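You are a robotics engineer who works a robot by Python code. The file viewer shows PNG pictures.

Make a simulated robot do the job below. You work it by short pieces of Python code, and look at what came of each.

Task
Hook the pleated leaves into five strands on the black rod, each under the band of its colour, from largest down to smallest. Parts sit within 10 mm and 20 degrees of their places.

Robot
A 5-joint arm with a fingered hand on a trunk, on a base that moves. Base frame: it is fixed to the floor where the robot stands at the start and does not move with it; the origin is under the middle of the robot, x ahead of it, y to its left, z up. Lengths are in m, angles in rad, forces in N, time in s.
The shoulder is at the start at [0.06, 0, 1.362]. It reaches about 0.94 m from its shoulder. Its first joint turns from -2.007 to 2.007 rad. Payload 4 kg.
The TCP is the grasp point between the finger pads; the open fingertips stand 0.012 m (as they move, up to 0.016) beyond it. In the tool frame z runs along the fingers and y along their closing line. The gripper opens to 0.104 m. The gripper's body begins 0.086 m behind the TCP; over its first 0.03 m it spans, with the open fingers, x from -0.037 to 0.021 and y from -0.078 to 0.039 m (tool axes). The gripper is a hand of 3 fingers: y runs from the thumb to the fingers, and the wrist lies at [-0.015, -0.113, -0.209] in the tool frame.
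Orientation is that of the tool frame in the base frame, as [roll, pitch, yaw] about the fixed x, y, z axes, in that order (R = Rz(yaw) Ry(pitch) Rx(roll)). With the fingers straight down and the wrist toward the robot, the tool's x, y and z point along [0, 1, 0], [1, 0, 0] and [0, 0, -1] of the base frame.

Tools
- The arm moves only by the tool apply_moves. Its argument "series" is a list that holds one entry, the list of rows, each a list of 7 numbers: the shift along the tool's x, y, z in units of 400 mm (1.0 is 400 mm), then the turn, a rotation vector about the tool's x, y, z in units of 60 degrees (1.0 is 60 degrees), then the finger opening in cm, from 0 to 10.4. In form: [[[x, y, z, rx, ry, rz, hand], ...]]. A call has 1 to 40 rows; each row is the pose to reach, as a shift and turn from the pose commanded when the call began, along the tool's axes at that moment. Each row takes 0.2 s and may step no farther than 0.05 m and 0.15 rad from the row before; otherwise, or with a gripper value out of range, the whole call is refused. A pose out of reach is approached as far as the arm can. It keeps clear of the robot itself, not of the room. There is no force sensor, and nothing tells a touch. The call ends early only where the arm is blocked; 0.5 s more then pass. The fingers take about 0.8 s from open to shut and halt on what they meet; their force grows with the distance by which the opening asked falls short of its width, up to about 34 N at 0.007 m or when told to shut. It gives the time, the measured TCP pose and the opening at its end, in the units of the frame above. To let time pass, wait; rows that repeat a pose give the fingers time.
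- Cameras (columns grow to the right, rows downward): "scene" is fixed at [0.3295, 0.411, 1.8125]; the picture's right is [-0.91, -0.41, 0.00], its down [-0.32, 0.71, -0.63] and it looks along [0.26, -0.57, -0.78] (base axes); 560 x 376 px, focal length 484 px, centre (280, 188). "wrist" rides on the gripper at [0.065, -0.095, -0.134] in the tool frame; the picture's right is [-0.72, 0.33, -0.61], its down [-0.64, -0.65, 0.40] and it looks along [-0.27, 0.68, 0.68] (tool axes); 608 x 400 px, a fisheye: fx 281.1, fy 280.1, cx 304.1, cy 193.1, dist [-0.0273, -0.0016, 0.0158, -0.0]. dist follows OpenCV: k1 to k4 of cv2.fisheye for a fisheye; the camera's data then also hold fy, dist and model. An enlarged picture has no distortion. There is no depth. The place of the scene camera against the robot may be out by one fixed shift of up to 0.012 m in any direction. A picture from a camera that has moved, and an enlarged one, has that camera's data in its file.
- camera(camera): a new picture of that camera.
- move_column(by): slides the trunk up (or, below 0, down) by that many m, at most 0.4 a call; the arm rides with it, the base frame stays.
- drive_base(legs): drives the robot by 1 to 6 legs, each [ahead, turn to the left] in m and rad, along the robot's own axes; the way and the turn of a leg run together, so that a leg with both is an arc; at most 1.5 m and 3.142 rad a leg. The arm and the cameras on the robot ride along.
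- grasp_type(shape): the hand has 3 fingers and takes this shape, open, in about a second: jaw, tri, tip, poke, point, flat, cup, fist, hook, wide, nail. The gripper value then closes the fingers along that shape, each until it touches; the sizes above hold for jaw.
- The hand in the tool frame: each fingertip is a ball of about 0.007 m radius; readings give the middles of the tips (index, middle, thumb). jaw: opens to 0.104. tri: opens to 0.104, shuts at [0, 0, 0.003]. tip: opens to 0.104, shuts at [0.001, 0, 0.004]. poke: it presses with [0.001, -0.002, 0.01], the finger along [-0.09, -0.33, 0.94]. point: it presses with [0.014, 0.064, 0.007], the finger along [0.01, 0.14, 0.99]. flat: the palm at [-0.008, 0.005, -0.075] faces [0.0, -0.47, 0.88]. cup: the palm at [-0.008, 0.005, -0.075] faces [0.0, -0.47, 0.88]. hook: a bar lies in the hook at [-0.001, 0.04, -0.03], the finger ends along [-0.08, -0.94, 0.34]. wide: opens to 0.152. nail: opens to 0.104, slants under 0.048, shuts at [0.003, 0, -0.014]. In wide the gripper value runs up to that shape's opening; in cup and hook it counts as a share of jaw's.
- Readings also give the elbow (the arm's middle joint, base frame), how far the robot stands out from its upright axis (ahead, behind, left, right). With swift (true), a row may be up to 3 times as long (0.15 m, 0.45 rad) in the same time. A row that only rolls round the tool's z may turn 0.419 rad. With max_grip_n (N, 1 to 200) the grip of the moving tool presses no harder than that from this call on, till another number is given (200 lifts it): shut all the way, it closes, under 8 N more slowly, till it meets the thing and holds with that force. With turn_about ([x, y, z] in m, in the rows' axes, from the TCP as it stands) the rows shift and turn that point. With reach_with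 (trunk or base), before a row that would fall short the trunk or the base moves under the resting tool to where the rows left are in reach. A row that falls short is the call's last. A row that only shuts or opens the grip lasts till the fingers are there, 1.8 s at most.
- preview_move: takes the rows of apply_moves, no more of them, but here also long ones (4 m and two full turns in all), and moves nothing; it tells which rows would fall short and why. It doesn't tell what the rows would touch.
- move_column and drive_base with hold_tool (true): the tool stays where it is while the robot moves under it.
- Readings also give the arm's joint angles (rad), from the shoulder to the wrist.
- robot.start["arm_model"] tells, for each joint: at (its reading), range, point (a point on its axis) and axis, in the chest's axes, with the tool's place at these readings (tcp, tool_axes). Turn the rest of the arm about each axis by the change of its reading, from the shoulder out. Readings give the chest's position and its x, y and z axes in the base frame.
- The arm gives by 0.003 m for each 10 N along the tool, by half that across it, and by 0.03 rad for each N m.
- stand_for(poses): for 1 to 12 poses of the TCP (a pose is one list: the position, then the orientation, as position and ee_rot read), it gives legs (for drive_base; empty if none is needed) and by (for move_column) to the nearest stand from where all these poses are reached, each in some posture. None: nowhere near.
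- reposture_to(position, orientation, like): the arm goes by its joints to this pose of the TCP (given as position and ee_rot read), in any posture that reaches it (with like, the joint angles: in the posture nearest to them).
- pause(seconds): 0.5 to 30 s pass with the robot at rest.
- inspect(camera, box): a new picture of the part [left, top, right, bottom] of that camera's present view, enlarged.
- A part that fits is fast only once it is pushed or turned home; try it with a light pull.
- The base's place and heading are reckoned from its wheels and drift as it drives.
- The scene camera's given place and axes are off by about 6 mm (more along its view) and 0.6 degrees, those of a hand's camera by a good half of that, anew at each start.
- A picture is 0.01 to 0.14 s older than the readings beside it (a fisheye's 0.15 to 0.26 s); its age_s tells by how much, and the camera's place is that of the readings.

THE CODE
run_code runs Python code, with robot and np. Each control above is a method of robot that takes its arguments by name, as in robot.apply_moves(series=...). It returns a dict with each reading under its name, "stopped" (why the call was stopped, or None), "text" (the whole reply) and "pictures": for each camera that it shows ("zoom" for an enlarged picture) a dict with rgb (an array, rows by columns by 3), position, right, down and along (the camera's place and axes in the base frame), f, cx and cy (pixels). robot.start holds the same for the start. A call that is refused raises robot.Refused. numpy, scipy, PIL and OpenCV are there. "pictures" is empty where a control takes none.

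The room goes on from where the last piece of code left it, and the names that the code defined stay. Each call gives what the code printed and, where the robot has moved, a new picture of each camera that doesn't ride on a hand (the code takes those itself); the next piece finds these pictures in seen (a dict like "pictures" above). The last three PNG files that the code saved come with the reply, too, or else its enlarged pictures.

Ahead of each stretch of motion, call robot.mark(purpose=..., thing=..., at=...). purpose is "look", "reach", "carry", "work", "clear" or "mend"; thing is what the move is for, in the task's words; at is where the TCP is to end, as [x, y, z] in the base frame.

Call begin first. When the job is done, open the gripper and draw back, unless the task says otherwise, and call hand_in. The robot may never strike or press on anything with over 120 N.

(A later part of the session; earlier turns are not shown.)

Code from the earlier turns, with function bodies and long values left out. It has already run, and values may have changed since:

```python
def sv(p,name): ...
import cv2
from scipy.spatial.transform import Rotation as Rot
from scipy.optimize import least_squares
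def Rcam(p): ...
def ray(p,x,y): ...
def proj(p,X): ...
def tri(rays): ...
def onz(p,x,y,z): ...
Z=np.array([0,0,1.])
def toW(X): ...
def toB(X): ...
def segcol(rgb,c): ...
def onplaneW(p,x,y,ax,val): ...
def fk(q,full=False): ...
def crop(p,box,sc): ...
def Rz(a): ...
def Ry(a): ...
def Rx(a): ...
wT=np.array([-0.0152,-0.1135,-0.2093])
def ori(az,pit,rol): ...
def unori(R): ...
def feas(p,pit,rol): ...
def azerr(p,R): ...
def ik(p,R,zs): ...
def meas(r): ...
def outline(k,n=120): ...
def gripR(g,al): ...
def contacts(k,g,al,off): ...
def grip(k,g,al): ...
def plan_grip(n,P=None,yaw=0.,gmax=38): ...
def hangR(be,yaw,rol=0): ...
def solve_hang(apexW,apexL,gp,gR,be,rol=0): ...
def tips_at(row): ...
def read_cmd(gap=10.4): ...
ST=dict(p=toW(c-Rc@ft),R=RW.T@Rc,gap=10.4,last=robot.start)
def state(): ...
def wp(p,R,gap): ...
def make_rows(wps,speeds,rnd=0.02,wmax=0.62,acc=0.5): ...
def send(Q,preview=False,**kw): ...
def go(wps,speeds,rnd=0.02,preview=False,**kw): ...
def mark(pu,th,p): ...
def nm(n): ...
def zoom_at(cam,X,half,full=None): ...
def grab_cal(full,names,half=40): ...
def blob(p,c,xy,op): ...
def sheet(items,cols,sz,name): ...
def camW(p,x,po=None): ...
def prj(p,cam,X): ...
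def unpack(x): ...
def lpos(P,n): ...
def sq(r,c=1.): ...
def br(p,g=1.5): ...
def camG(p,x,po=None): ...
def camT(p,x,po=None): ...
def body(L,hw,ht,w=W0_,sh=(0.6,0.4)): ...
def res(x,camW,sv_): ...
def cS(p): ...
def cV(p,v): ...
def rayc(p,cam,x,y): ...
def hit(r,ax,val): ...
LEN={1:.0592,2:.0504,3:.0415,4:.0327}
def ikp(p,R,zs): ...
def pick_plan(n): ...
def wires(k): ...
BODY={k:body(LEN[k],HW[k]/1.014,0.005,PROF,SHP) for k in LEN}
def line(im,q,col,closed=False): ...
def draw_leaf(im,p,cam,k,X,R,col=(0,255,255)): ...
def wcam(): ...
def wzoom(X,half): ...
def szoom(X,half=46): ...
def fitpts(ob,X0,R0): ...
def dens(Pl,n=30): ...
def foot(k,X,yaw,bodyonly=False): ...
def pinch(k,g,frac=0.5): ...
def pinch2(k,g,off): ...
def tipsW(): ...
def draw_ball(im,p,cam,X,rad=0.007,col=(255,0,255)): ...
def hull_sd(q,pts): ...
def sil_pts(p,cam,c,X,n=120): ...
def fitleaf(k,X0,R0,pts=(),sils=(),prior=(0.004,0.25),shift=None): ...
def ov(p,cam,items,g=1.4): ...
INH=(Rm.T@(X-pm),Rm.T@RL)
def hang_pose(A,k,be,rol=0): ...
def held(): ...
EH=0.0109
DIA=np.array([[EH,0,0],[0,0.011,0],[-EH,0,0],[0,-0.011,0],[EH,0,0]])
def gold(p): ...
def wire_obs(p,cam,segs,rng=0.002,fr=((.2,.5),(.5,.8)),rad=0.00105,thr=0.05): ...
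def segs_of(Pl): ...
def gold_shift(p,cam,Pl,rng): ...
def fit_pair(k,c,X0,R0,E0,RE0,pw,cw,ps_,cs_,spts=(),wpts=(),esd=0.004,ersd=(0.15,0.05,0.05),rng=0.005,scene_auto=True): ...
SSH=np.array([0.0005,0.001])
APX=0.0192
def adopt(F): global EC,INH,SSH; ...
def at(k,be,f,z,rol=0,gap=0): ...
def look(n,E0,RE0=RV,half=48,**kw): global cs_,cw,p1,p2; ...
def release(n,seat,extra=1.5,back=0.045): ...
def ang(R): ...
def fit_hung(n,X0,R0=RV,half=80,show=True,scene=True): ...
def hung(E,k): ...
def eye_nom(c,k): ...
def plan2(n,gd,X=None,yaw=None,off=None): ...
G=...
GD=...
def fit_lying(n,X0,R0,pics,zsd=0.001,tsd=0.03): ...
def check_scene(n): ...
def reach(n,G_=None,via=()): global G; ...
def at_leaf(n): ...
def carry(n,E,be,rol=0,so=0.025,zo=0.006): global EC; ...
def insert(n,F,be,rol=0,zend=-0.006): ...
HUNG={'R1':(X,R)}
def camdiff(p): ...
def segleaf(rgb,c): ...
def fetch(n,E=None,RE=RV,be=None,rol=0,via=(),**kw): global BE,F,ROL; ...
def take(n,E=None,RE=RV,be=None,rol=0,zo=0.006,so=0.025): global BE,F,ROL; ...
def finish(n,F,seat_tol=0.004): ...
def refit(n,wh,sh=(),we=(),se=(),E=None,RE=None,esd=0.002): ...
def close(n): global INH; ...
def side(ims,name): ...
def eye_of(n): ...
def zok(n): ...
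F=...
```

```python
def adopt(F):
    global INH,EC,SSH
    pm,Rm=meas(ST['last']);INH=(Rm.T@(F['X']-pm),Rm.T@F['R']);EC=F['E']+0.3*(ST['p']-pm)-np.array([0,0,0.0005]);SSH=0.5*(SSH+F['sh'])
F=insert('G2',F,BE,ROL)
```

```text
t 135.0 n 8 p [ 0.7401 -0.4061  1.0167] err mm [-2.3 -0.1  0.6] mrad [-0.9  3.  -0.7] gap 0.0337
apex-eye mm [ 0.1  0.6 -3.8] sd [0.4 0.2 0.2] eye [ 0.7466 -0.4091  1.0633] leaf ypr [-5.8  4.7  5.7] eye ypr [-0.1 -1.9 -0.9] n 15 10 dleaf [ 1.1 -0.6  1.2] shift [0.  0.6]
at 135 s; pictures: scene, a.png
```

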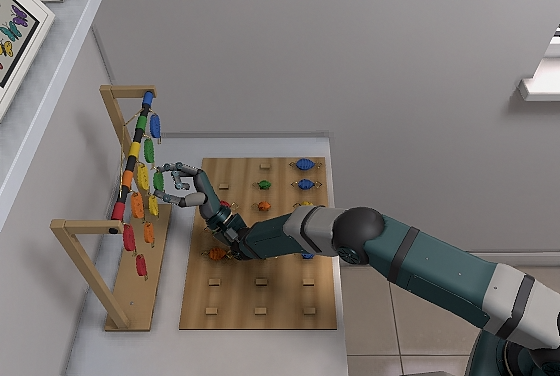

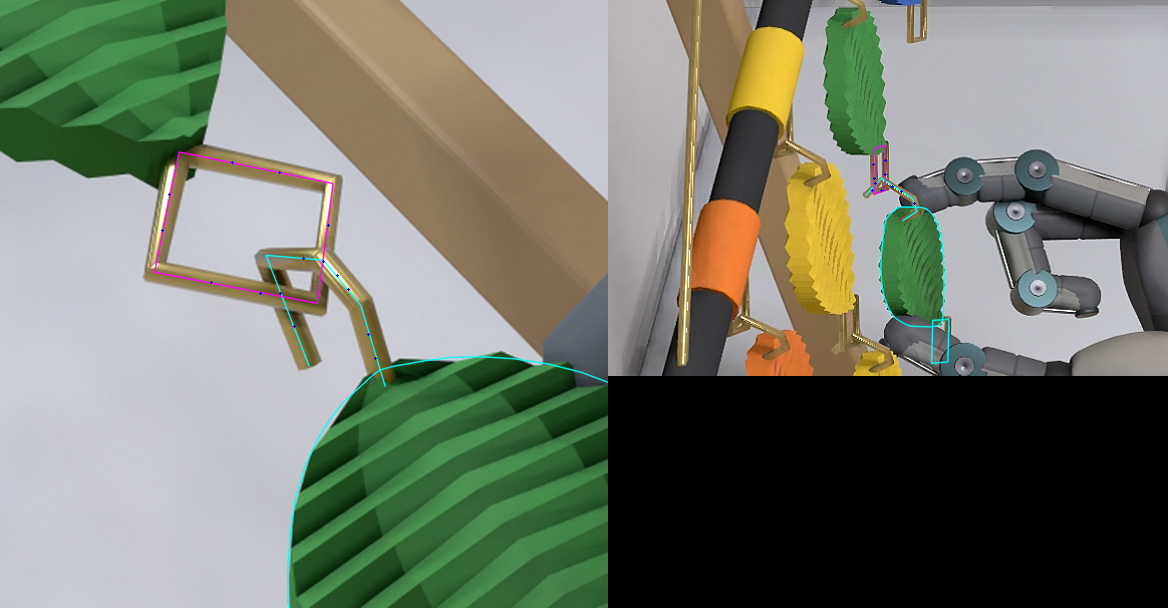

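```python
finish('G2',F)
if zok('G2'): fetch('B2',*eye_of('B2'))
```

```text
t 137.0 n 5 p [ 0.6973 -0.4021  1.0158] err mm [-0.3  0.  -0.3] mrad [5.  2.6 0.9] gap 0.0518
G2 hangs at [ 0.7438 -0.407   1.0143] d [-2.8  2.2  2. ] ypr [-3.3  3.8  3. ]
from nominal place [-0.7  2.2  0.7]
B2 scene: off its place by [-0.3  0.4 -0. ] yaw 1.3
t 141.9 n 22 p [ 0.4228 -0.6439  0.8031] err mm [-1.3  1.   0. ] mrad [ 2.1  1.5 -1. ] gap 0.0553
B2 wrist: off by [-1.  -0.7 -0.7] yaw 1.7 tips z [0.7987 0.8001]
t 143.2 n 1 p [ 0.4228 -0.6441  0.8031] err mm [-1.3  0.8  0. ] mrad [ 2.1  1.5 -1. ] gap 0.0354
gap 0.0354 expected 0.0398
t 147.2 n 18 p [ 0.7166 -0.481   1.0317] err mm [ 0.7 -1.5  0.7] mrad [ 0.3 -2.8  0.5] gap 0.0336
apex-eye mm [-27.5  -0.2   5. ] sd [0.3 0.3 0.1] eye [ 0.7462 -0.4794  1.0652] leaf ypr [-4.4 -0.6  0.1] eye ypr [-1.9 -0.1 -1.9] n 16 14 dleaf [-1.1 -0.5 -2.5] shift [0.9 0.9]
at 147 s; pictures: scene, c.png, b.png, a.png
```

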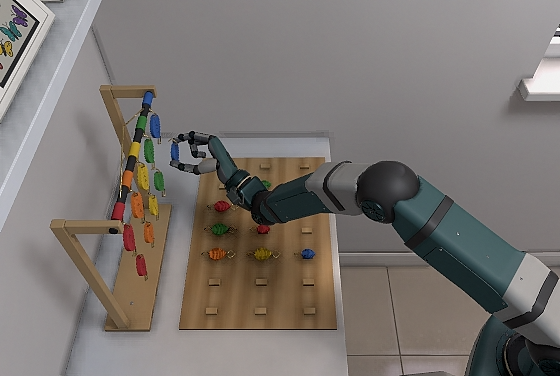

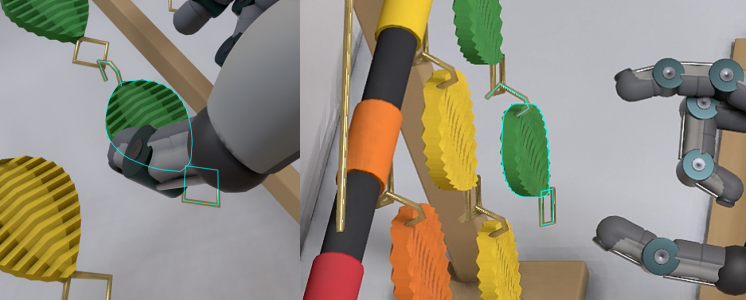

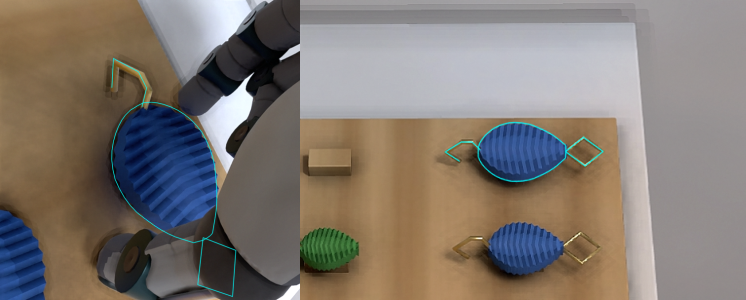

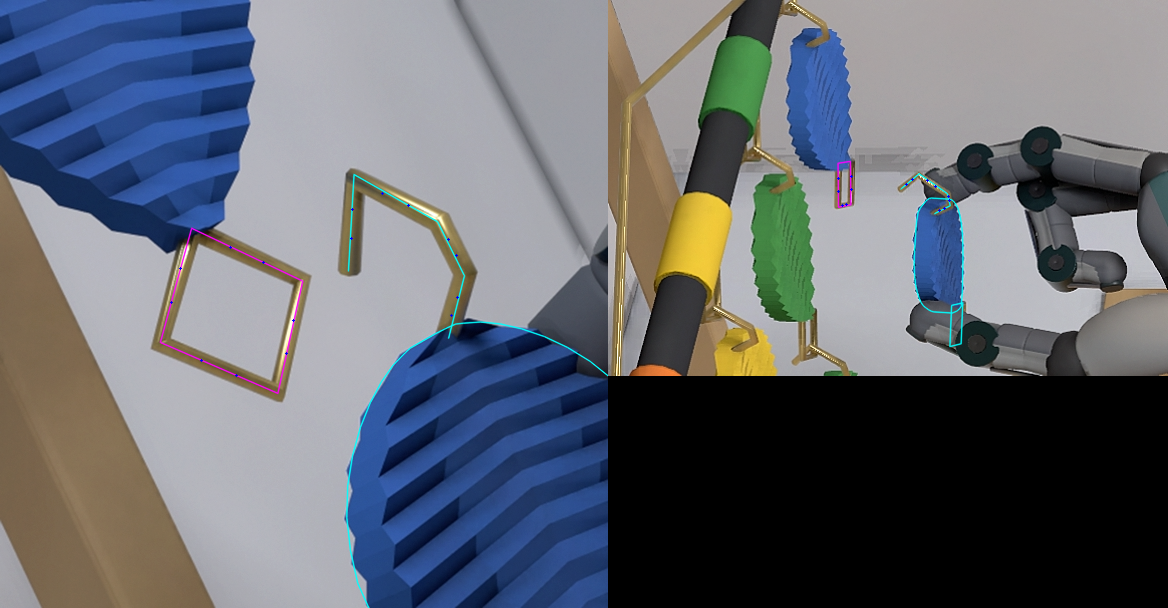

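```python
F=insert('B2',F,BE)
```

```text
t 149.1 n 8 p [ 0.7432 -0.4802  1.0213] err mm [-0.4  0.3  1.3] mrad [-1.7  2.4 -0.7] gap 0.0336
apex-eye mm [ 0.9  0.9 -3.6] sd [1.3 1.2 0.3] eye [ 0.7456 -0.4803  1.0636] leaf ypr [-2.8  0.5  0.3] eye ypr [-3.1 -0.3 -2.4] n 16 7 dleaf [ 0.6 -0.5  0.2] shift [0.7 1.2]
at 149 s; pictures: scene, a.png
```

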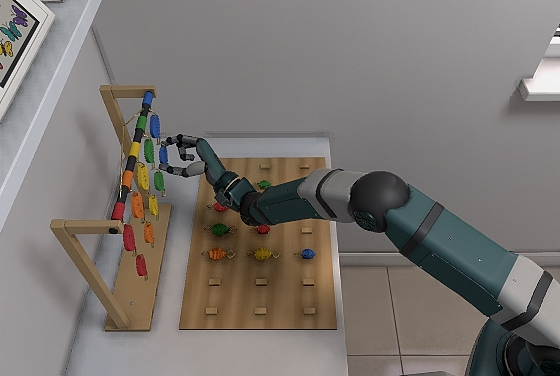

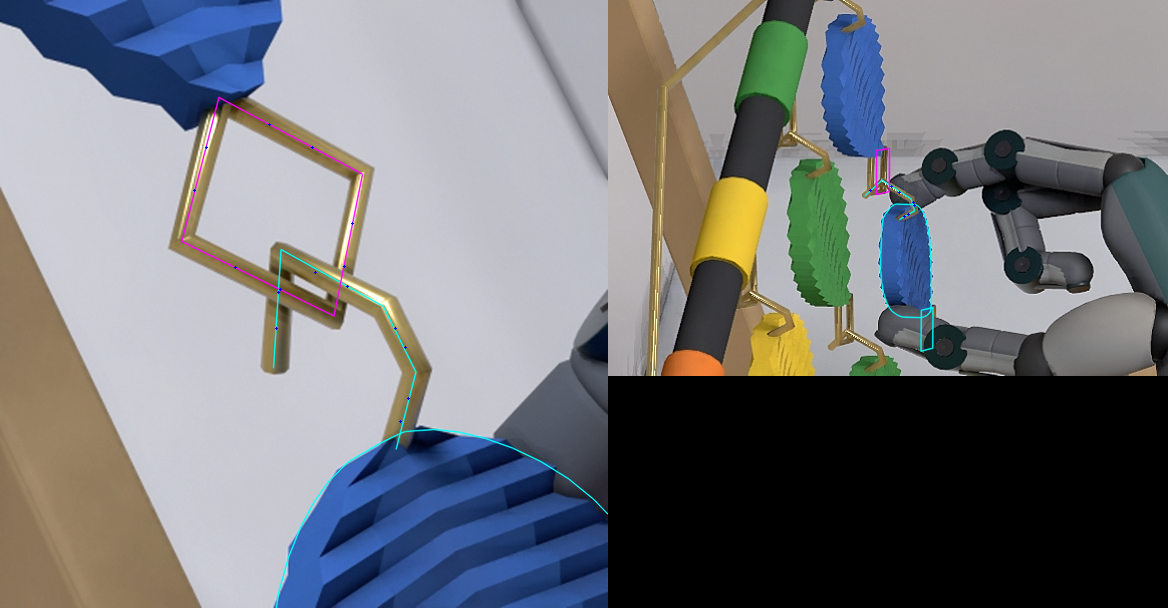

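```python
SPH=[(wT,0.045),(np.array([-0.015,-0.071,-0.153]),0.04),(np.array([-0.008,-0.02,-0.10]),0.035),(np.array([-0.005,-0.045,-0.085]),0.025)]
_send=send
def send(Q,preview=False,**kw):
    if preview:
        lo=min((q[:3]+feas(q[:3],q[3],q[4])@c)[2]-r for q in Q for c,r in SPH)
        if lo<0.8125: return 'too low: %.3f'%lo
    return _send(Q,preview,**kw)
finish('B2',F)
if zok('B2'): fetch('R3',*eye_of('R3'))
```

```text
t 151.3 n 5 p [ 0.6985 -0.4761  1.0213] err mm [-0.3  0.4  1.3] mrad [ 0.4  2.7 -0.2] gap 0.0525
B2 hangs at [ 0.7467 -0.4794  1.0157] d [1.1 0.9 3.1] ypr [-2.3 -0.3  0.4]
from nominal place [ 2.4 -1.7  3. ]
R3 scene: off its place by [-0.1  0.4 -0. ] yaw -0.8
t 155.1 n 17 p [ 0.6411 -0.4981  0.8031] err mm [-0.5  2.   0. ] mrad [ 0.8 -3.4 -4.9] gap 0.0483
R3 wrist: off by [ 0.3 -0.4 -0.9] yaw -1.4 tips z [0.7999 0.7994]
t 156.8 n 1 p [ 0.6408 -0.4981  0.8032] err mm [-0.8  2.   0.1] mrad [ 0.8 -3.4 -4.9] gap 0.0271
gap 0.0271 expected 0.0332
t 160.5 n 16 p [ 0.7076 -0.206   0.9496] err mm [-0.3  1.4 -0.7] mrad [0.4 1.4 1.2] gap 0.0275
apex-eye mm [-25.2  -4.6   6.2] sd [0.4 0.3 0.2] eye [ 0.7438 -0.1993  0.9775] leaf ypr [ 8.9 11.7 -2.5] eye ypr [7.1 1.  1.4] n 16 12 dleaf [ 0.4 -1.4 -1.1] shift [ 1.9 -0.1]
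at 160 s; pictures: scene, c.png, b.png, a.png
```

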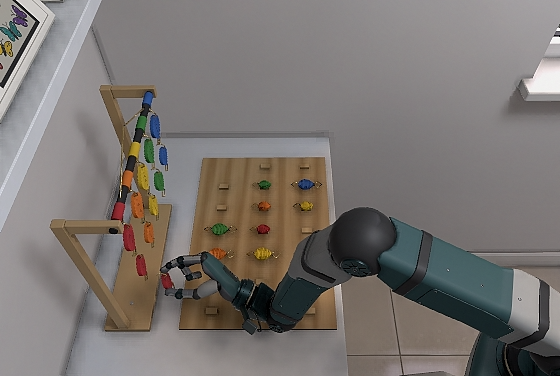

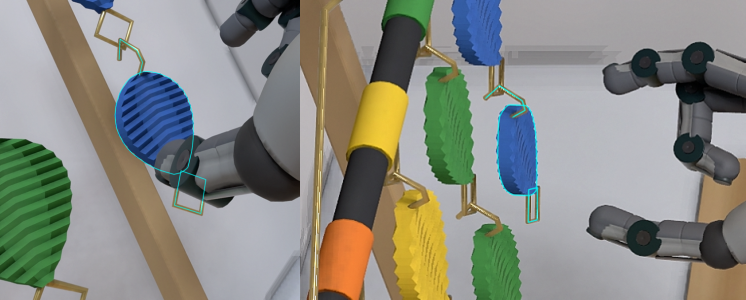

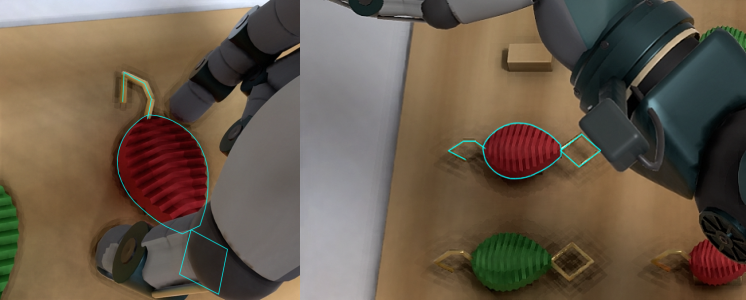

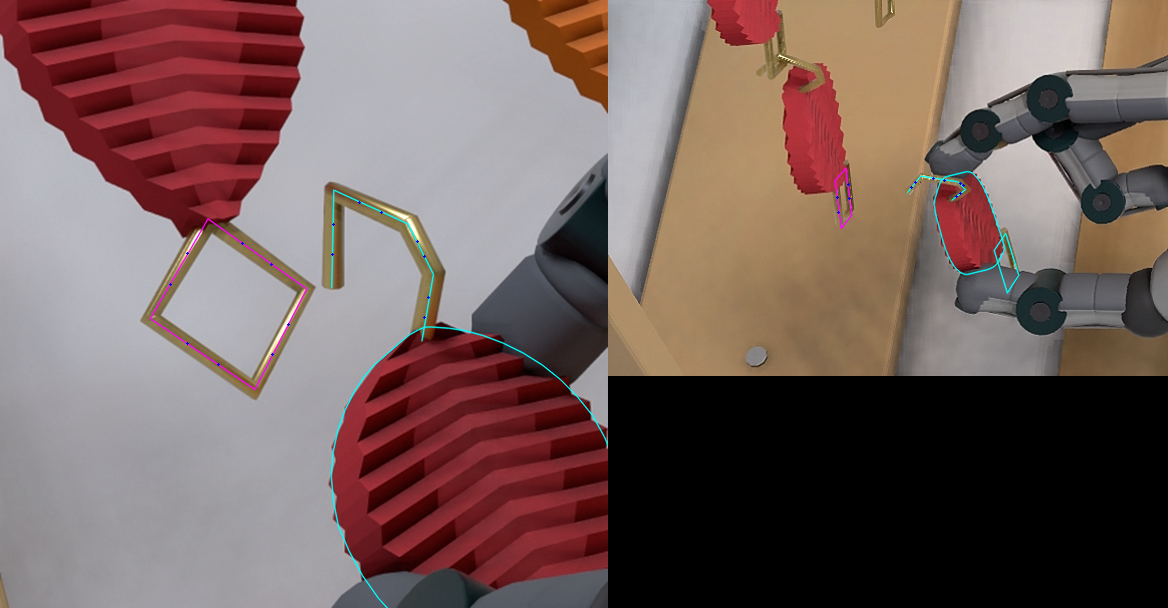

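```python
F=insert('R3',F,BE,zend=-0.0065)
```

```text
t 162.4 n 8 p [ 0.7319 -0.2006  0.9377] err mm [-1.8  0.   1.4] mrad [ 0.7 -4.5  1. ] gap 0.0276
apex-eye mm [ 0.4  0.3 -6.1] sd [0.4 0.2 0.1] eye [ 0.7412 -0.2002  0.9786] leaf ypr [11.5  7.6 -0.8] eye ypr [5.7 1.  2.2] n 16 11 dleaf [ 1.2 -0.3  0.2] shift [1.6 0.8]
at 162 s; pictures: scene, a.png
```

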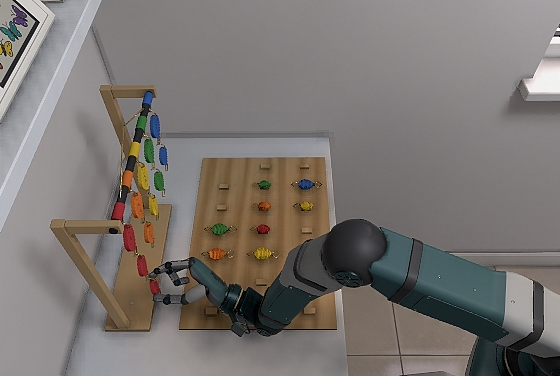

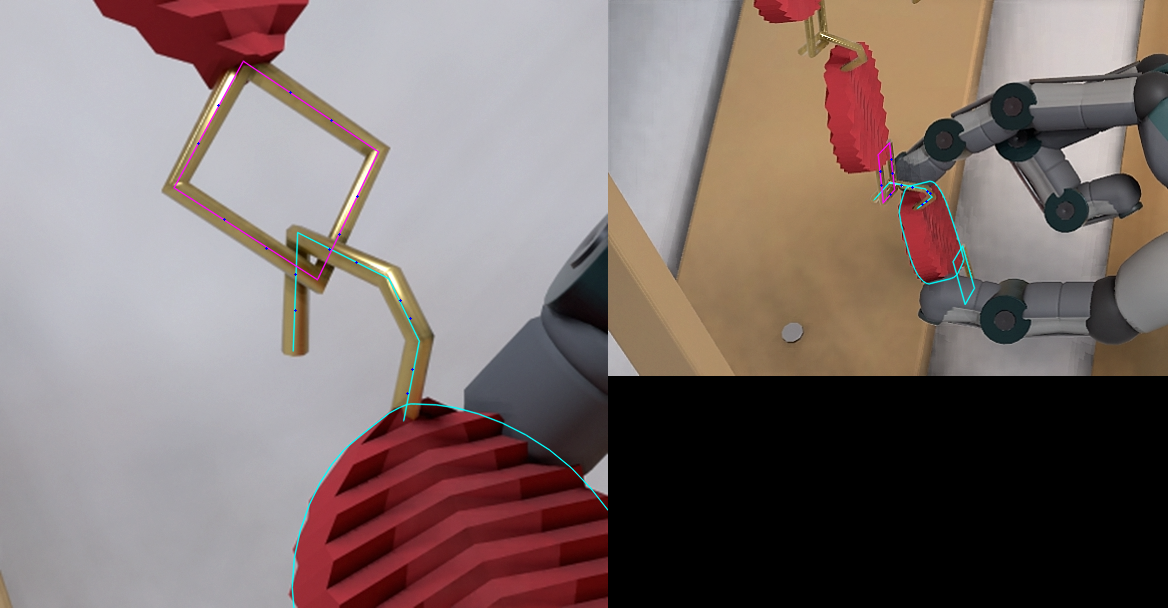

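```python
finish('R3',F);zok('R3')
X,R,ims=fit_hung('R3',*HUNG['R3'])
```

```text
t 164.7 n 5 p [ 0.6884 -0.1975  0.938 ] err mm [-0.4 -0.8  1.7] mrad [ 2.3 -1.8  0.3] gap 0.0443
R3 hangs at [ 0.7426 -0.2045  0.934 ] d [ 1.4 -4.4  1.9] ypr [9.4 3.4 0.2]
from nominal place [-0.3 -0.6  2.7]
R3 hangs at [ 0.743  -0.2047  0.9341] d [ 0.3 -0.2  0.1] ypr [9.4 3.4 0.1]
at 165 s; pictures: scene, c.png
```

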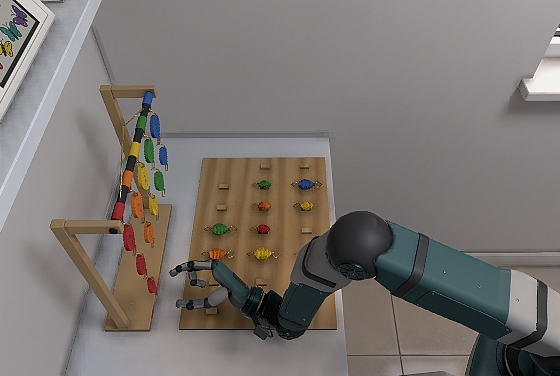

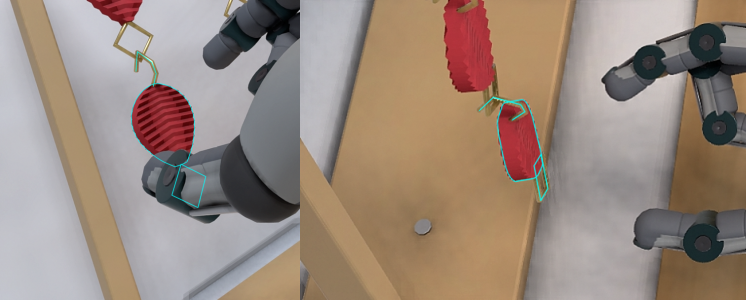

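```python
def eye_of(n):
    up=n[0]+str(int(n[1])-1);X,R=HUNG[up];k=int(up[1])
    return X-R[:,0]*(LEN[k]/2+EH)-0.0008*Z,R
def at_leaf(n):
    pw=wzoom(G['X']+[0.012,0,0],75);cw=wcam();X,R=fit_lying(n,G['X'],G['RL'],[(pw,cw,1.0)]);d=(X-G['X'])*1e3
    print(n,'wrist: off by',d.round(1),'yaw %.1f'%np.degrees(np.arctan2(R[1,0],R[0,0])),'tips z',tipsW()[[0,2],2])
    G['ok']=np.linalg.norm(d)<(4.5 if n[0] in 'OY' else 3.5)
    return ov(pw,cw,[(G['k'],G['X'],G['RL'])],1.5)
fetch('O3',*eye_of('O3'))
```

```text
O3 scene: off its place by [ 0.7  0.3 -0. ] yaw 3.6
t 168.2 n 15 p [ 0.6393 -0.3577  0.8022] err mm [-0.7 -0.3 -0.7] mrad [ 1.6  2.  -1.2] gap 0.0475
O3 wrist: off by [-1.6  3.2  1. ] yaw -4.1 tips z [0.7986 0.7997]
t 169.7 n 1 p [ 0.6393 -0.3577  0.8023] err mm [-0.7 -0.3 -0.6] mrad [ 0.1  0.8 -1.8] gap 0.0301
gap 0.0301 expected 0.0329
t 173.2 n 15 p [ 0.7034 -0.2783  0.9492] err mm [ 0.2 -0.9  0.2] mrad [ 0.8  2.  -0.5] gap 0.0301
apex-eye mm [-22.4  -0.6   5.9] sd [1.9 1.  0.3] eye [ 0.7411 -0.2755  0.9779] leaf ypr [-1.5 17.3 -0.2] eye ypr [ 1.3 -0.2 -0.1] n 16 2 dleaf [ 1.5 -0.8  0. ] shift [0.5 2.1]
at 173 s; pictures: scene, b.png, a.png
```

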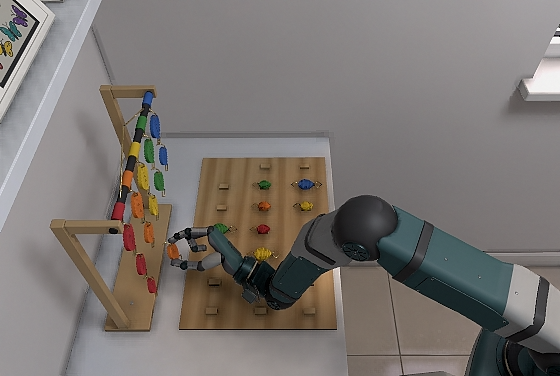

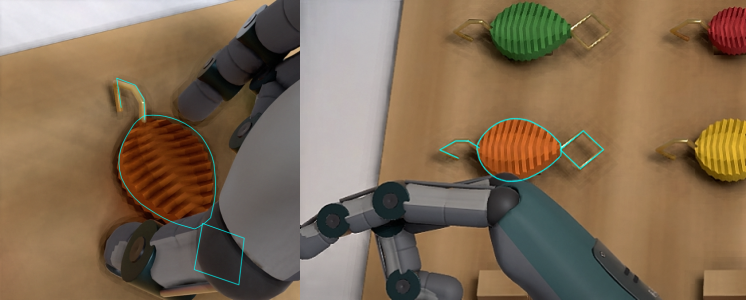

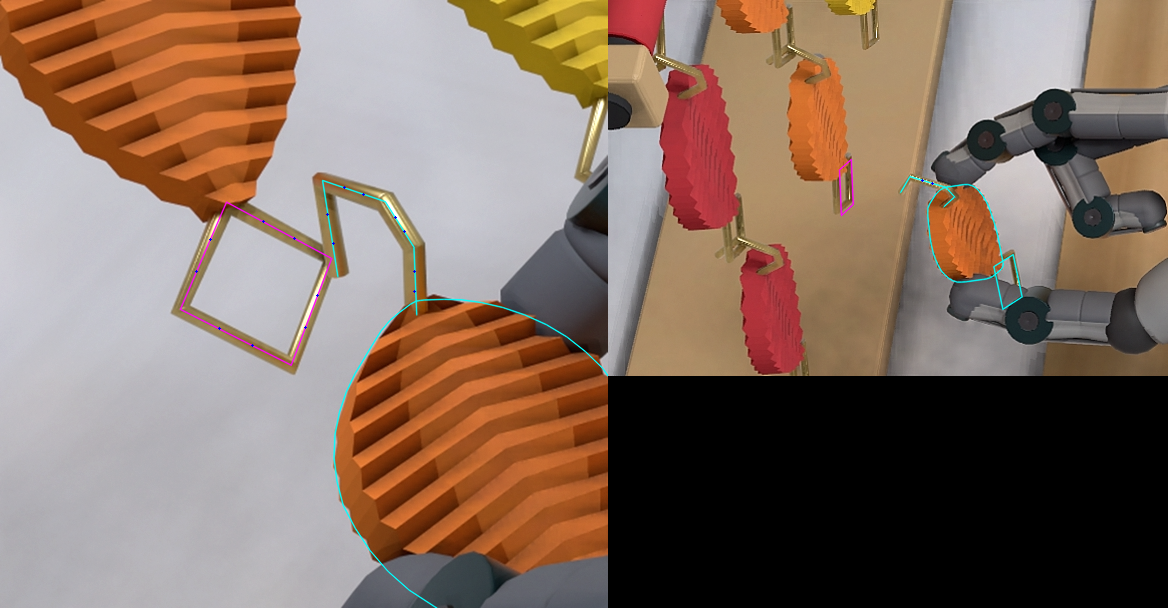

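```python
def fit_pair(k,c,X0,R0,E0,RE0,pw,cw,ps_,cs_,spts=(),wpts=(),esd=0.004,ersd=(0.15,0.05,0.05),rng=0.005,scene_auto=True):
    h=wires(k)[0];x=np.zeros(14)
    def un(x): return X0+x[:3],Rot.from_rotvec(x[3:6]).as_matrix()@R0,E0+x[6:9],RE0@Rot.from_rotvec(x[9:12]).as_matrix()
    def mod(x):
        X,R,E,RE=un(x);return X+h@R.T,E+DIA@RE.T,X+BODY[k]@R.T,(E+(BODY[k-1]+[LEN[k-1]/2+EH,0,0])@RE.T if k>1 else None)
    for j,Pl in ((0,mod(x)[0]),(6,mod(x)[1])):
        d,sc=gold_shift(pw,cw,Pl,rng);x[j:j+3]=cw[1][:,:2]@d/sc
    sil=[(0,2,sil_pts(pw,cw,c,X0,100),1.2),(1,2,sil_pts(ps_,cs_,c,X0,100),1.8)]
    if k>1:
        Xp=E0+RE0[:,0]*(LEN[k-1]/2+EH);sil+=[(0,3,sil_pts(pw,cw,c,Xp,60),1.5),(1,3,sil_pts(ps_,cs_,c,Xp,100),1.5)]
    def shifted(cam,x): return (cam[0]-cam[1][:,:2]@x[12:14],cam[1])
    def rb(d,c): return np.sign(d)*c*np.sqrt(np.log1p((d/c)**2))
    def f(x,O,cc):
        M=mod(x);Hk,Ey=M[:2];o=[];c2=shifted(cs_,x);PC=((pw,cw),(ps_,c2));sg=segs_of(Hk)+segs_of(Ey)
        for (p,cam),w,ob in zip(PC,(0.15,0.35),O):
            if not ob: continue
            Y=np.array([sg[i][0]*(1-t)+sg[i][1]*t for i,t,_,_,_ in ob]);sc=p['f']/((Y-cam[0])@cam[1][:,2])/1e3
            d=((prj(p,cam,Y)-np.array([a[2] for a in ob]))*np.array([a[3] for a in ob])).sum(1)/sc;o.append(rb(d,cc*w*4)/w)
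        for (p,cam),lst in zip(PC,(wpts,spts)):
            for key,xy in lst:
                Y=(Hk if key[0]=='h' else Ey)[int(key[1])];o.append((prj(p,cam,Y)[0]-xy)/(p['f']/((Y-cam[0])@cam[1][:,2]))*1e3/0.35)
        for j,m,cs,w in sil:
            p,cam=PC[j]
            if len(cs)==0: continue
            d=hull_sd(prj(p,cam,M[m]),cs)/(p['f']/((M[m].mean(0)-cam[0])@cam[1][:,2])/1e3)+0.15;o.append(rb(d,np.where(d<0,cc,2*cc))/w)
        o+=[x[:3]/0.002,x[3:6]/0.12,x[6:9]/esd,x[9:12]/np.array(ersd),(x[12:14]-SSH)/0.001];return np.concatenate(o)
    x[12:14]=SSH
    for it,(rg,cc) in enumerate(((0.0022,1.2),(0.0014,0.7),(0.001,0.5))):
        M=mod(x);sg=segs_of(M[0])+segs_of(M[1])
        O=[wire_obs(pw,cw,sg,rg),wire_obs(ps_,shifted(cs_,x),sg,rg,thr=0.035) if it>0 else []]
        s=least_squares(f,x,x_scale=[.001]*3+[.02]*3+[.001]*3+[.02]*3+[.001]*2,args=(O,cc),max_nfev=25);x=s.x
    X,R,E,RE=un(x);Hk,Ey,B,Bp=mod(x);ims=[]
    for p,cam,ob in ((pw,cw,O[0]),(ps_,shifted(cs_,x),O[1])):
        im=ov(p,cam,[(k,X,R)],1.2);line(im,prj(p,cam,Ey),(255,0,255))
        if k>1: line(im,cv2.convexHull(prj(p,cam,Bp).astype(np.float32))[:,0],(255,0,255),True)
        for a in ob: cv2.circle(im,tuple(np.round(a[2]-.5).astype(int)),1,(0,0,255),-1)
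        ims.append(im)
    ims[1]=cv2.resize(ims[1][36:340,140:420],None,fx=2,fy=2,interpolation=cv2.INTER_CUBIC)
    C=np.linalg.inv(s.jac.T@s.jac);J=np.zeros((3,14));J[:,:3]=np.eye(3);J[:,6:9]=-np.eye(3);a=R@h[3];J[:,3:6]=-np.array([[0,-a[2],a[1]],[a[2],0,-a[0]],[-a[1],a[0],0]])
    print('apex-eye mm',((Hk[3]-E)*1e3).round(1),'sd',(np.sqrt(np.diag(J@C@J.T))*1e3).round(1),'eye',E,'leaf ypr',ang(R),'eye ypr',ang(RE),'n',len(O[0]),len(O[1]),'dleaf',(x[:3]*1e3).round(1),'shift',(x[12:]*1e3).round(1))
    return dict(X=X,R=R,E=E,RE=RE,A=Hk[3],ims=ims,sh=x[12:])
def sxy(x,y): return ((x-608)/2+140+608,y/2+36)   # point in the enlarged right half -> refit's coordinates
F=look('O3',*eye_of('O3'),esd=0.002)
```

```text
apex-eye mm [-24.1   0.4   5.8] sd [0.7 0.4 0.2] eye [ 0.7422 -0.276   0.978 ] leaf ypr [-1.7 16.5 -0.5] eye ypr [ 0.4 -0.1  0.1] n 16 7 dleaf [ 1.4 -0.7 -0.1] shift [0.2 1.7]
at 173 s; pictures: a.png
```

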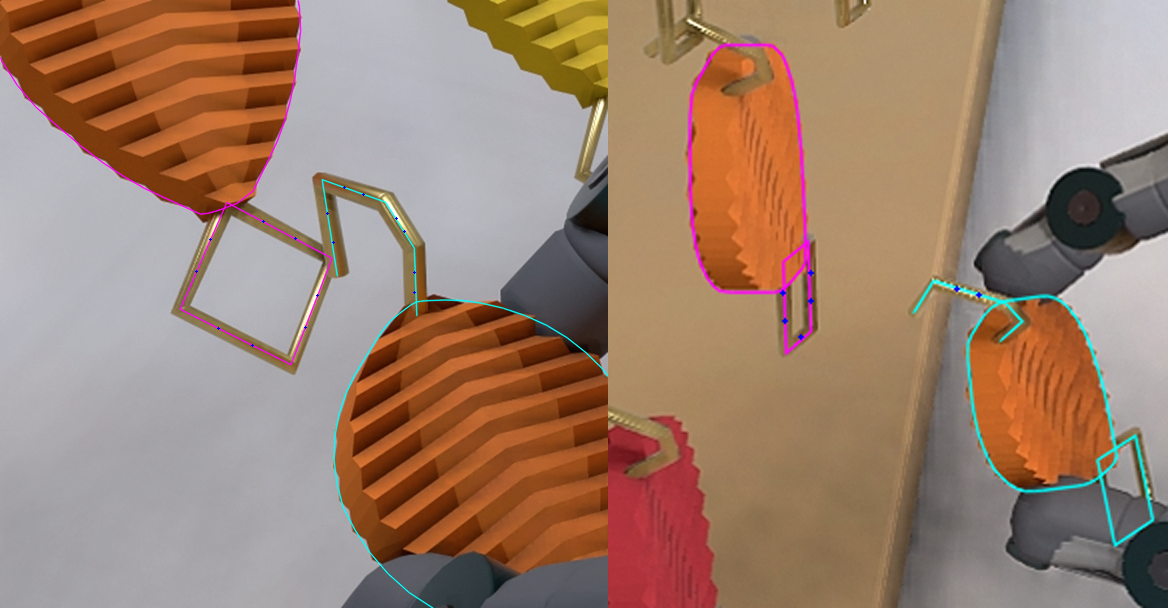

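```python
def insert(n,F,be,rol=0,zend=-0.0065):
    k=int(n[1]);adopt(F)
    tf=-0.0084*np.cos(be)+0.0081*np.sin(be);tz=0.0084*np.sin(be)+0.0081*np.cos(be)
    z0=min(tz-0.003,0.007);z1=max(0.0015,tz-0.0076)
    go([at(k,be,-tf-0.008,z0,rol),at(k,be,-tf,z0,rol),at(k,be,0.0005,z1,rol),at(k,be,0.0003,zend,rol)],[0.04,0.02,0.015,0.02],rnd=0.0015)
    return look(n,F['E'],F['RE'],esd=0.0015,rng=0.003,half=44)
F=insert('O3',F,BE)
```

```text
t 175.3 n 9 p [ 0.7282 -0.2791  0.9365] err mm [-0.  -0.7  0.3] mrad [-2.9  1.  -1.7] gap 0.0301
apex-eye mm [ 0.9 -0.2 -5.7] sd [0.5 0.3 0.2] eye [ 0.741  -0.276   0.9771] leaf ypr [-0.8 14.  -0.7] eye ypr [ 0.4  1.5 -0.7] n 15 7 dleaf [ 0.8 -0.1 -0.1] shift [1.9 0.5]
at 175 s; pictures: scene, a.png
```

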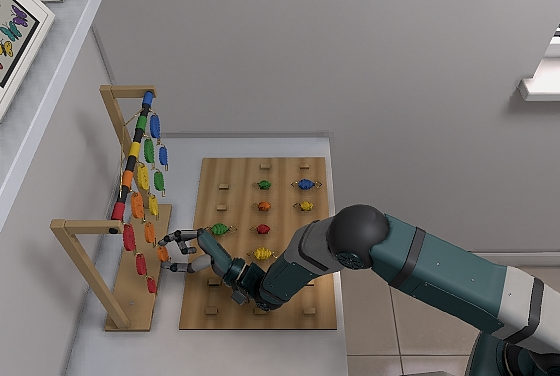

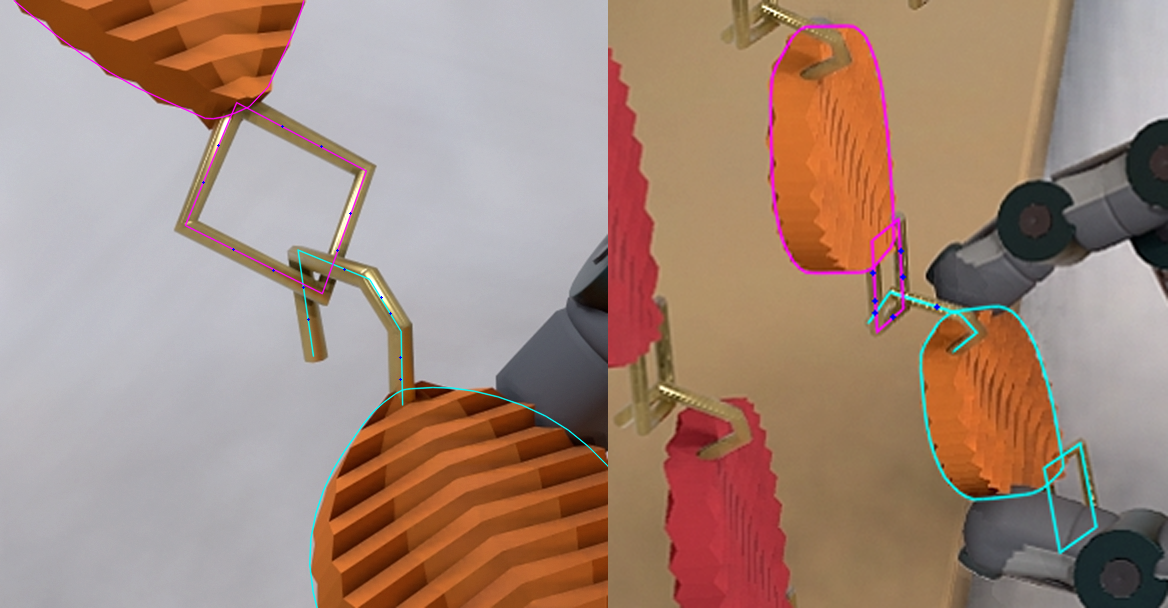

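```python
def zok(n): 
    k=int(n[1]);d=HUNG[n][0]-hung(eye_nom(n[0],k),k);print('from nominal place',(d*1e3).round(1));return abs(d[2])<0.006 and np.linalg.norm(d)<0.012
finish('O3',F)
if zok('O3'): fetch('Y3',*eye_of('Y3'))
```

```text
t 177.6 n 5 p [ 0.6829 -0.2736  0.9366] err mm [-0.5  0.8  0.4] mrad [0.1 1.3 1.6] gap 0.0487
O3 hangs at [ 0.7455 -0.2738  0.9324] d [4.5 2.2 1.8] ypr [ 2.7  1.9 -0.1]
from nominal place [ 1.4 -1.7  1.6]
Y3 scene: off its place by [ 0.1  0.4 -0. ] yaw -1.9
t 181.3 n 16 p [ 0.5303 -0.3577  0.8025] err mm [-0.5  0.2 -0.5] mrad [-1.3 -4.2 -3.1] gap 0.0489
Y3 wrist: off by [ 2.9 -0.1 -0.5] yaw 12.3 tips z [0.7993 0.7998]
t 182.6 n 1 p [ 0.5305 -0.3584  0.8023] err mm [-0.3 -0.4 -0.7] mrad [-1.3 -4.2 -3.1] gap 0.0291
gap 0.0291 expected 0.0328
t 186.1 n 15 p [ 0.7077 -0.3389  0.9464] err mm [-0.8  1.9 -0.4] mrad [0.1 1.4 0.4] gap 0.0278
apex-eye mm [-23.6   0.2   4.4] sd [0.4 0.3 0.2] eye [ 0.745  -0.3411  0.9783] leaf ypr [-1.2 14.6  2.3] eye ypr [ 3.1  0.7 -0.1] n 16 8 dleaf [ 1.5 -1.  -0. ] shift [1.2 0.8]
at 186 s; pictures: scene, c.png, b.png, a.png
```

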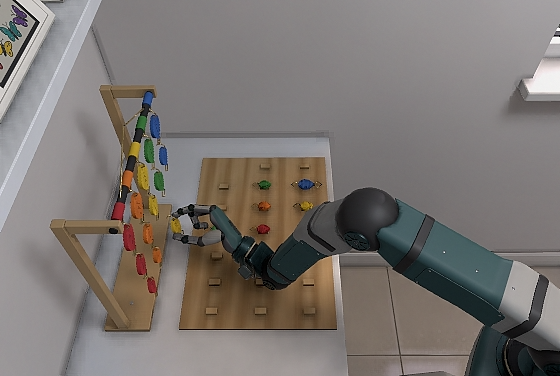

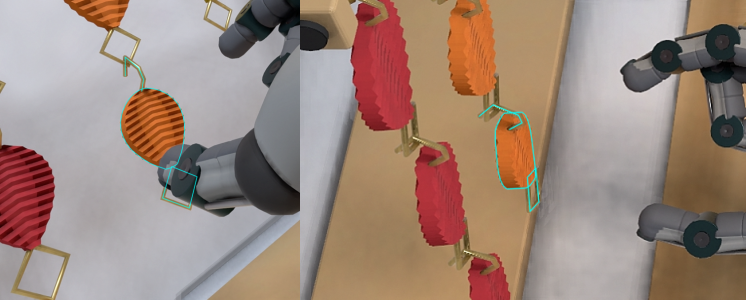

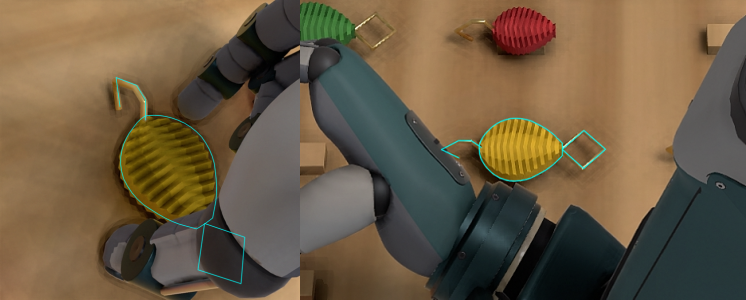

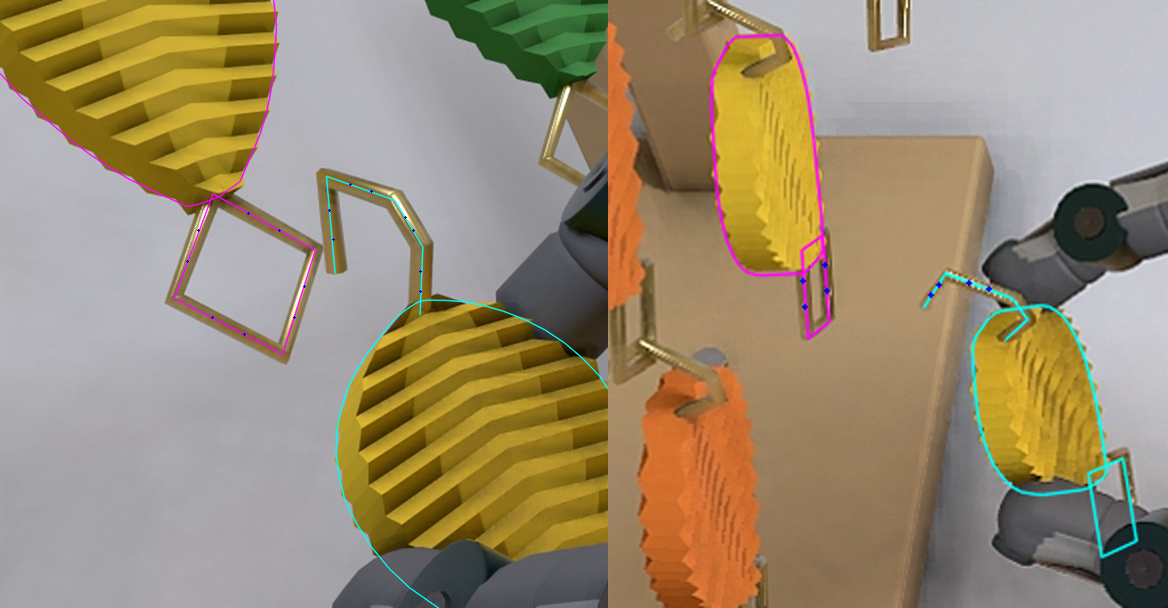

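```python
F=insert('Y3',F,BE)
```

```text
t 188.1 n 9 p [ 0.7313 -0.3403  0.9365] err mm [-0.9  0.9  1.6] mrad [ 2.5 -0.5 -1. ] gap 0.0299
apex-eye mm [-0.4  0.3 -4.6] sd [0.7 0.5 0.2] eye [ 0.744  -0.34    0.9773] leaf ypr [-2.5 11.9 -1.9] eye ypr [2.  1.7 0.7] n 16 7 dleaf [ 0.3 -0.2 -0.6] shift [2.1 0.3]
at 188 s; pictures: scene, a.png
```

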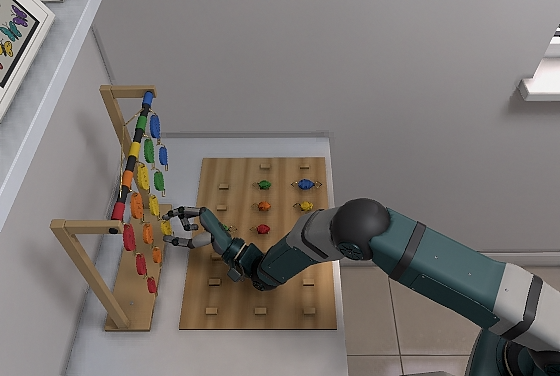

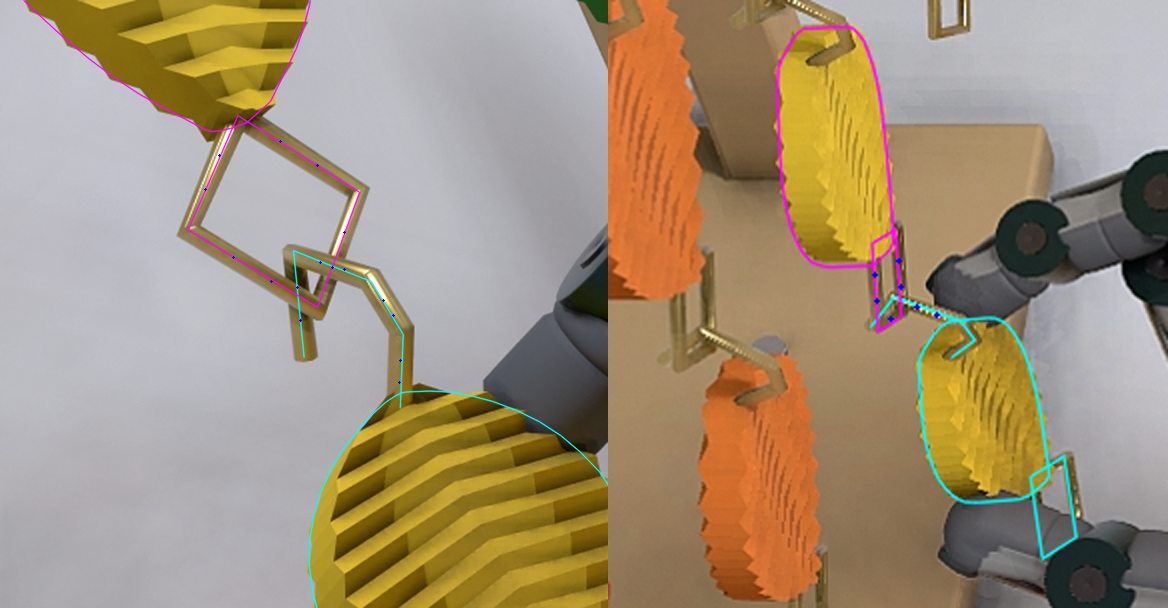

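```python
finish('Y3',F)
if zok('Y3'): fetch('G3',*eye_of('G3'))
```

```text
t 190.4 n 5 p [ 0.6867 -0.3364  0.9348] err mm [-0.7  0.9 -0.1] mrad [1.5 2.3 1.1] gap 0.0486
Y3 hangs at [ 0.7425 -0.3429  0.933 ] d [-1.5 -2.9  2.3] ypr [ 2.1  4.2 -0.3]
from nominal place [-1.3 -1.5  3.1]
G3 scene: off its place by [ 0.1  0.3 -0. ] yaw 2.6
t 193.8 n 15 p [ 0.6406 -0.4274  0.8039] err mm [0.1 1.5 0.9] mrad [ 2.4 -4.9 -2.5] gap 0.0486
G3 wrist: off by [ 0.3  0.9 -0.7] yaw -0.7 tips z [0.8002 0.8007]
t 195.5 n 1 p [ 0.6406 -0.4275  0.8039] err mm [0.  1.4 0.9] mrad [ 2.4 -4.9 -2.5] gap 0.0297
gap 0.0297 expected 0.0327
t 198.9 n 15 p [ 0.7011 -0.3995  0.9486] err mm [-1.5 -0.3 -0.1] mrad [-1.5  1.3 -2. ] gap 0.0286
apex-eye mm [-26.6   1.8   3.9] sd [0.3 0.3 0.2] eye [ 0.7428 -0.4035  0.9787] leaf ypr [-7.5 16.5  0.2] eye ypr [-2.8  4.   2.9] n 16 12 dleaf [ 0.5 -0.1 -0.7] shift [1.7 0.5]
at 199 s; pictures: scene, c.png, b.png, a.png
```

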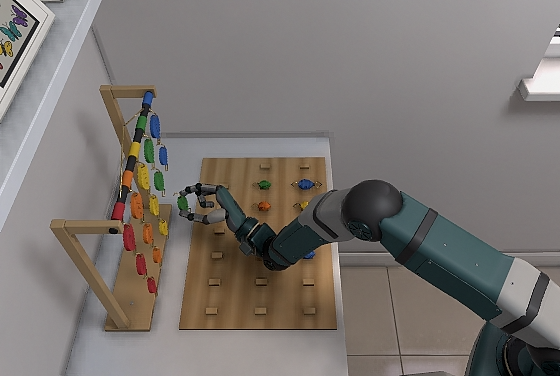

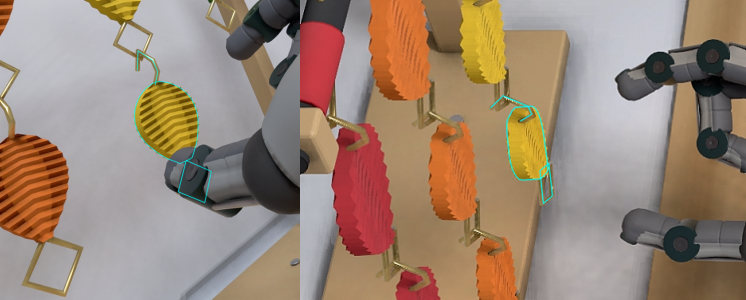

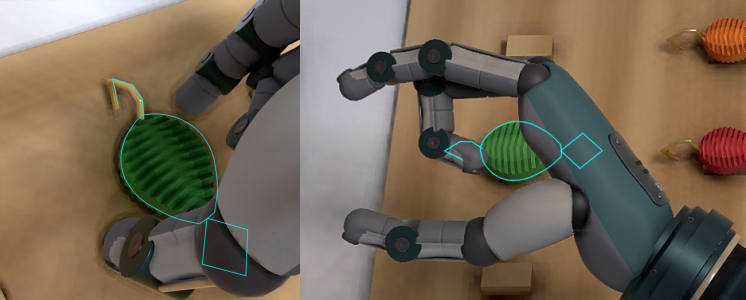

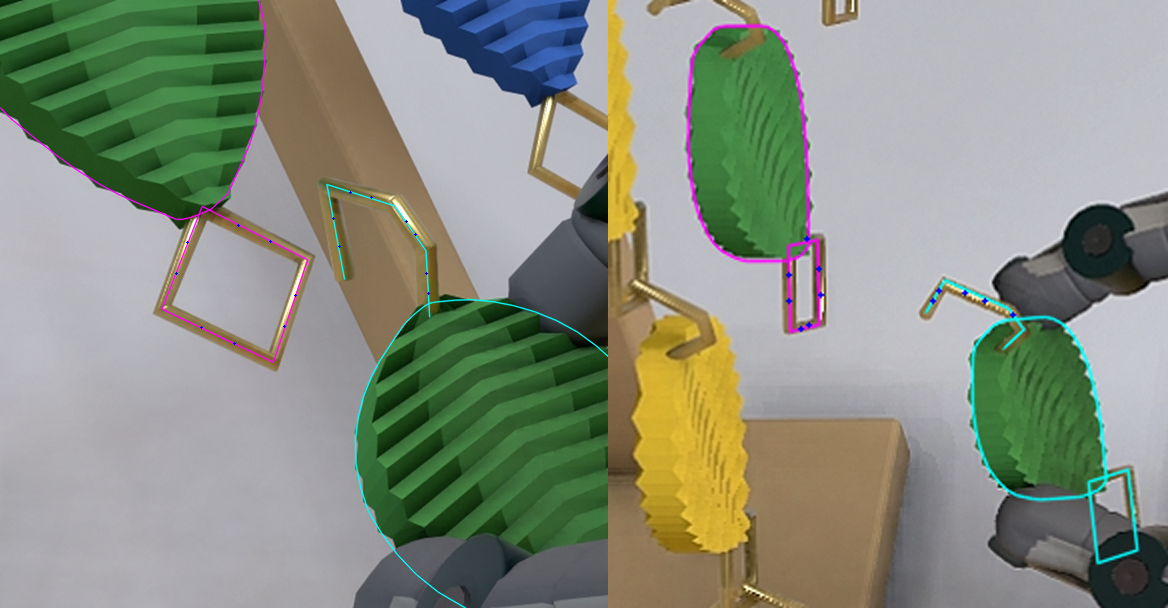

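```python
F=insert('G3',F,BE)
```

```text
t 201.2 n 9 p [ 0.7285 -0.402   0.9383] err mm [-0.2 -0.3  0.7] mrad [ 1.5  2.2 -0.7] gap 0.0286
apex-eye mm [ 0.7  0.  -6.1] sd [0.4 0.3 0.2] eye [ 0.7413 -0.4039  0.9793] leaf ypr [-4.5 14.   1.1] eye ypr [-2.9  3.8  3.3] n 15 11 dleaf [0.1 0.1 0.4] shift [1.1 2.1]
at 201 s; pictures: scene, a.png
```

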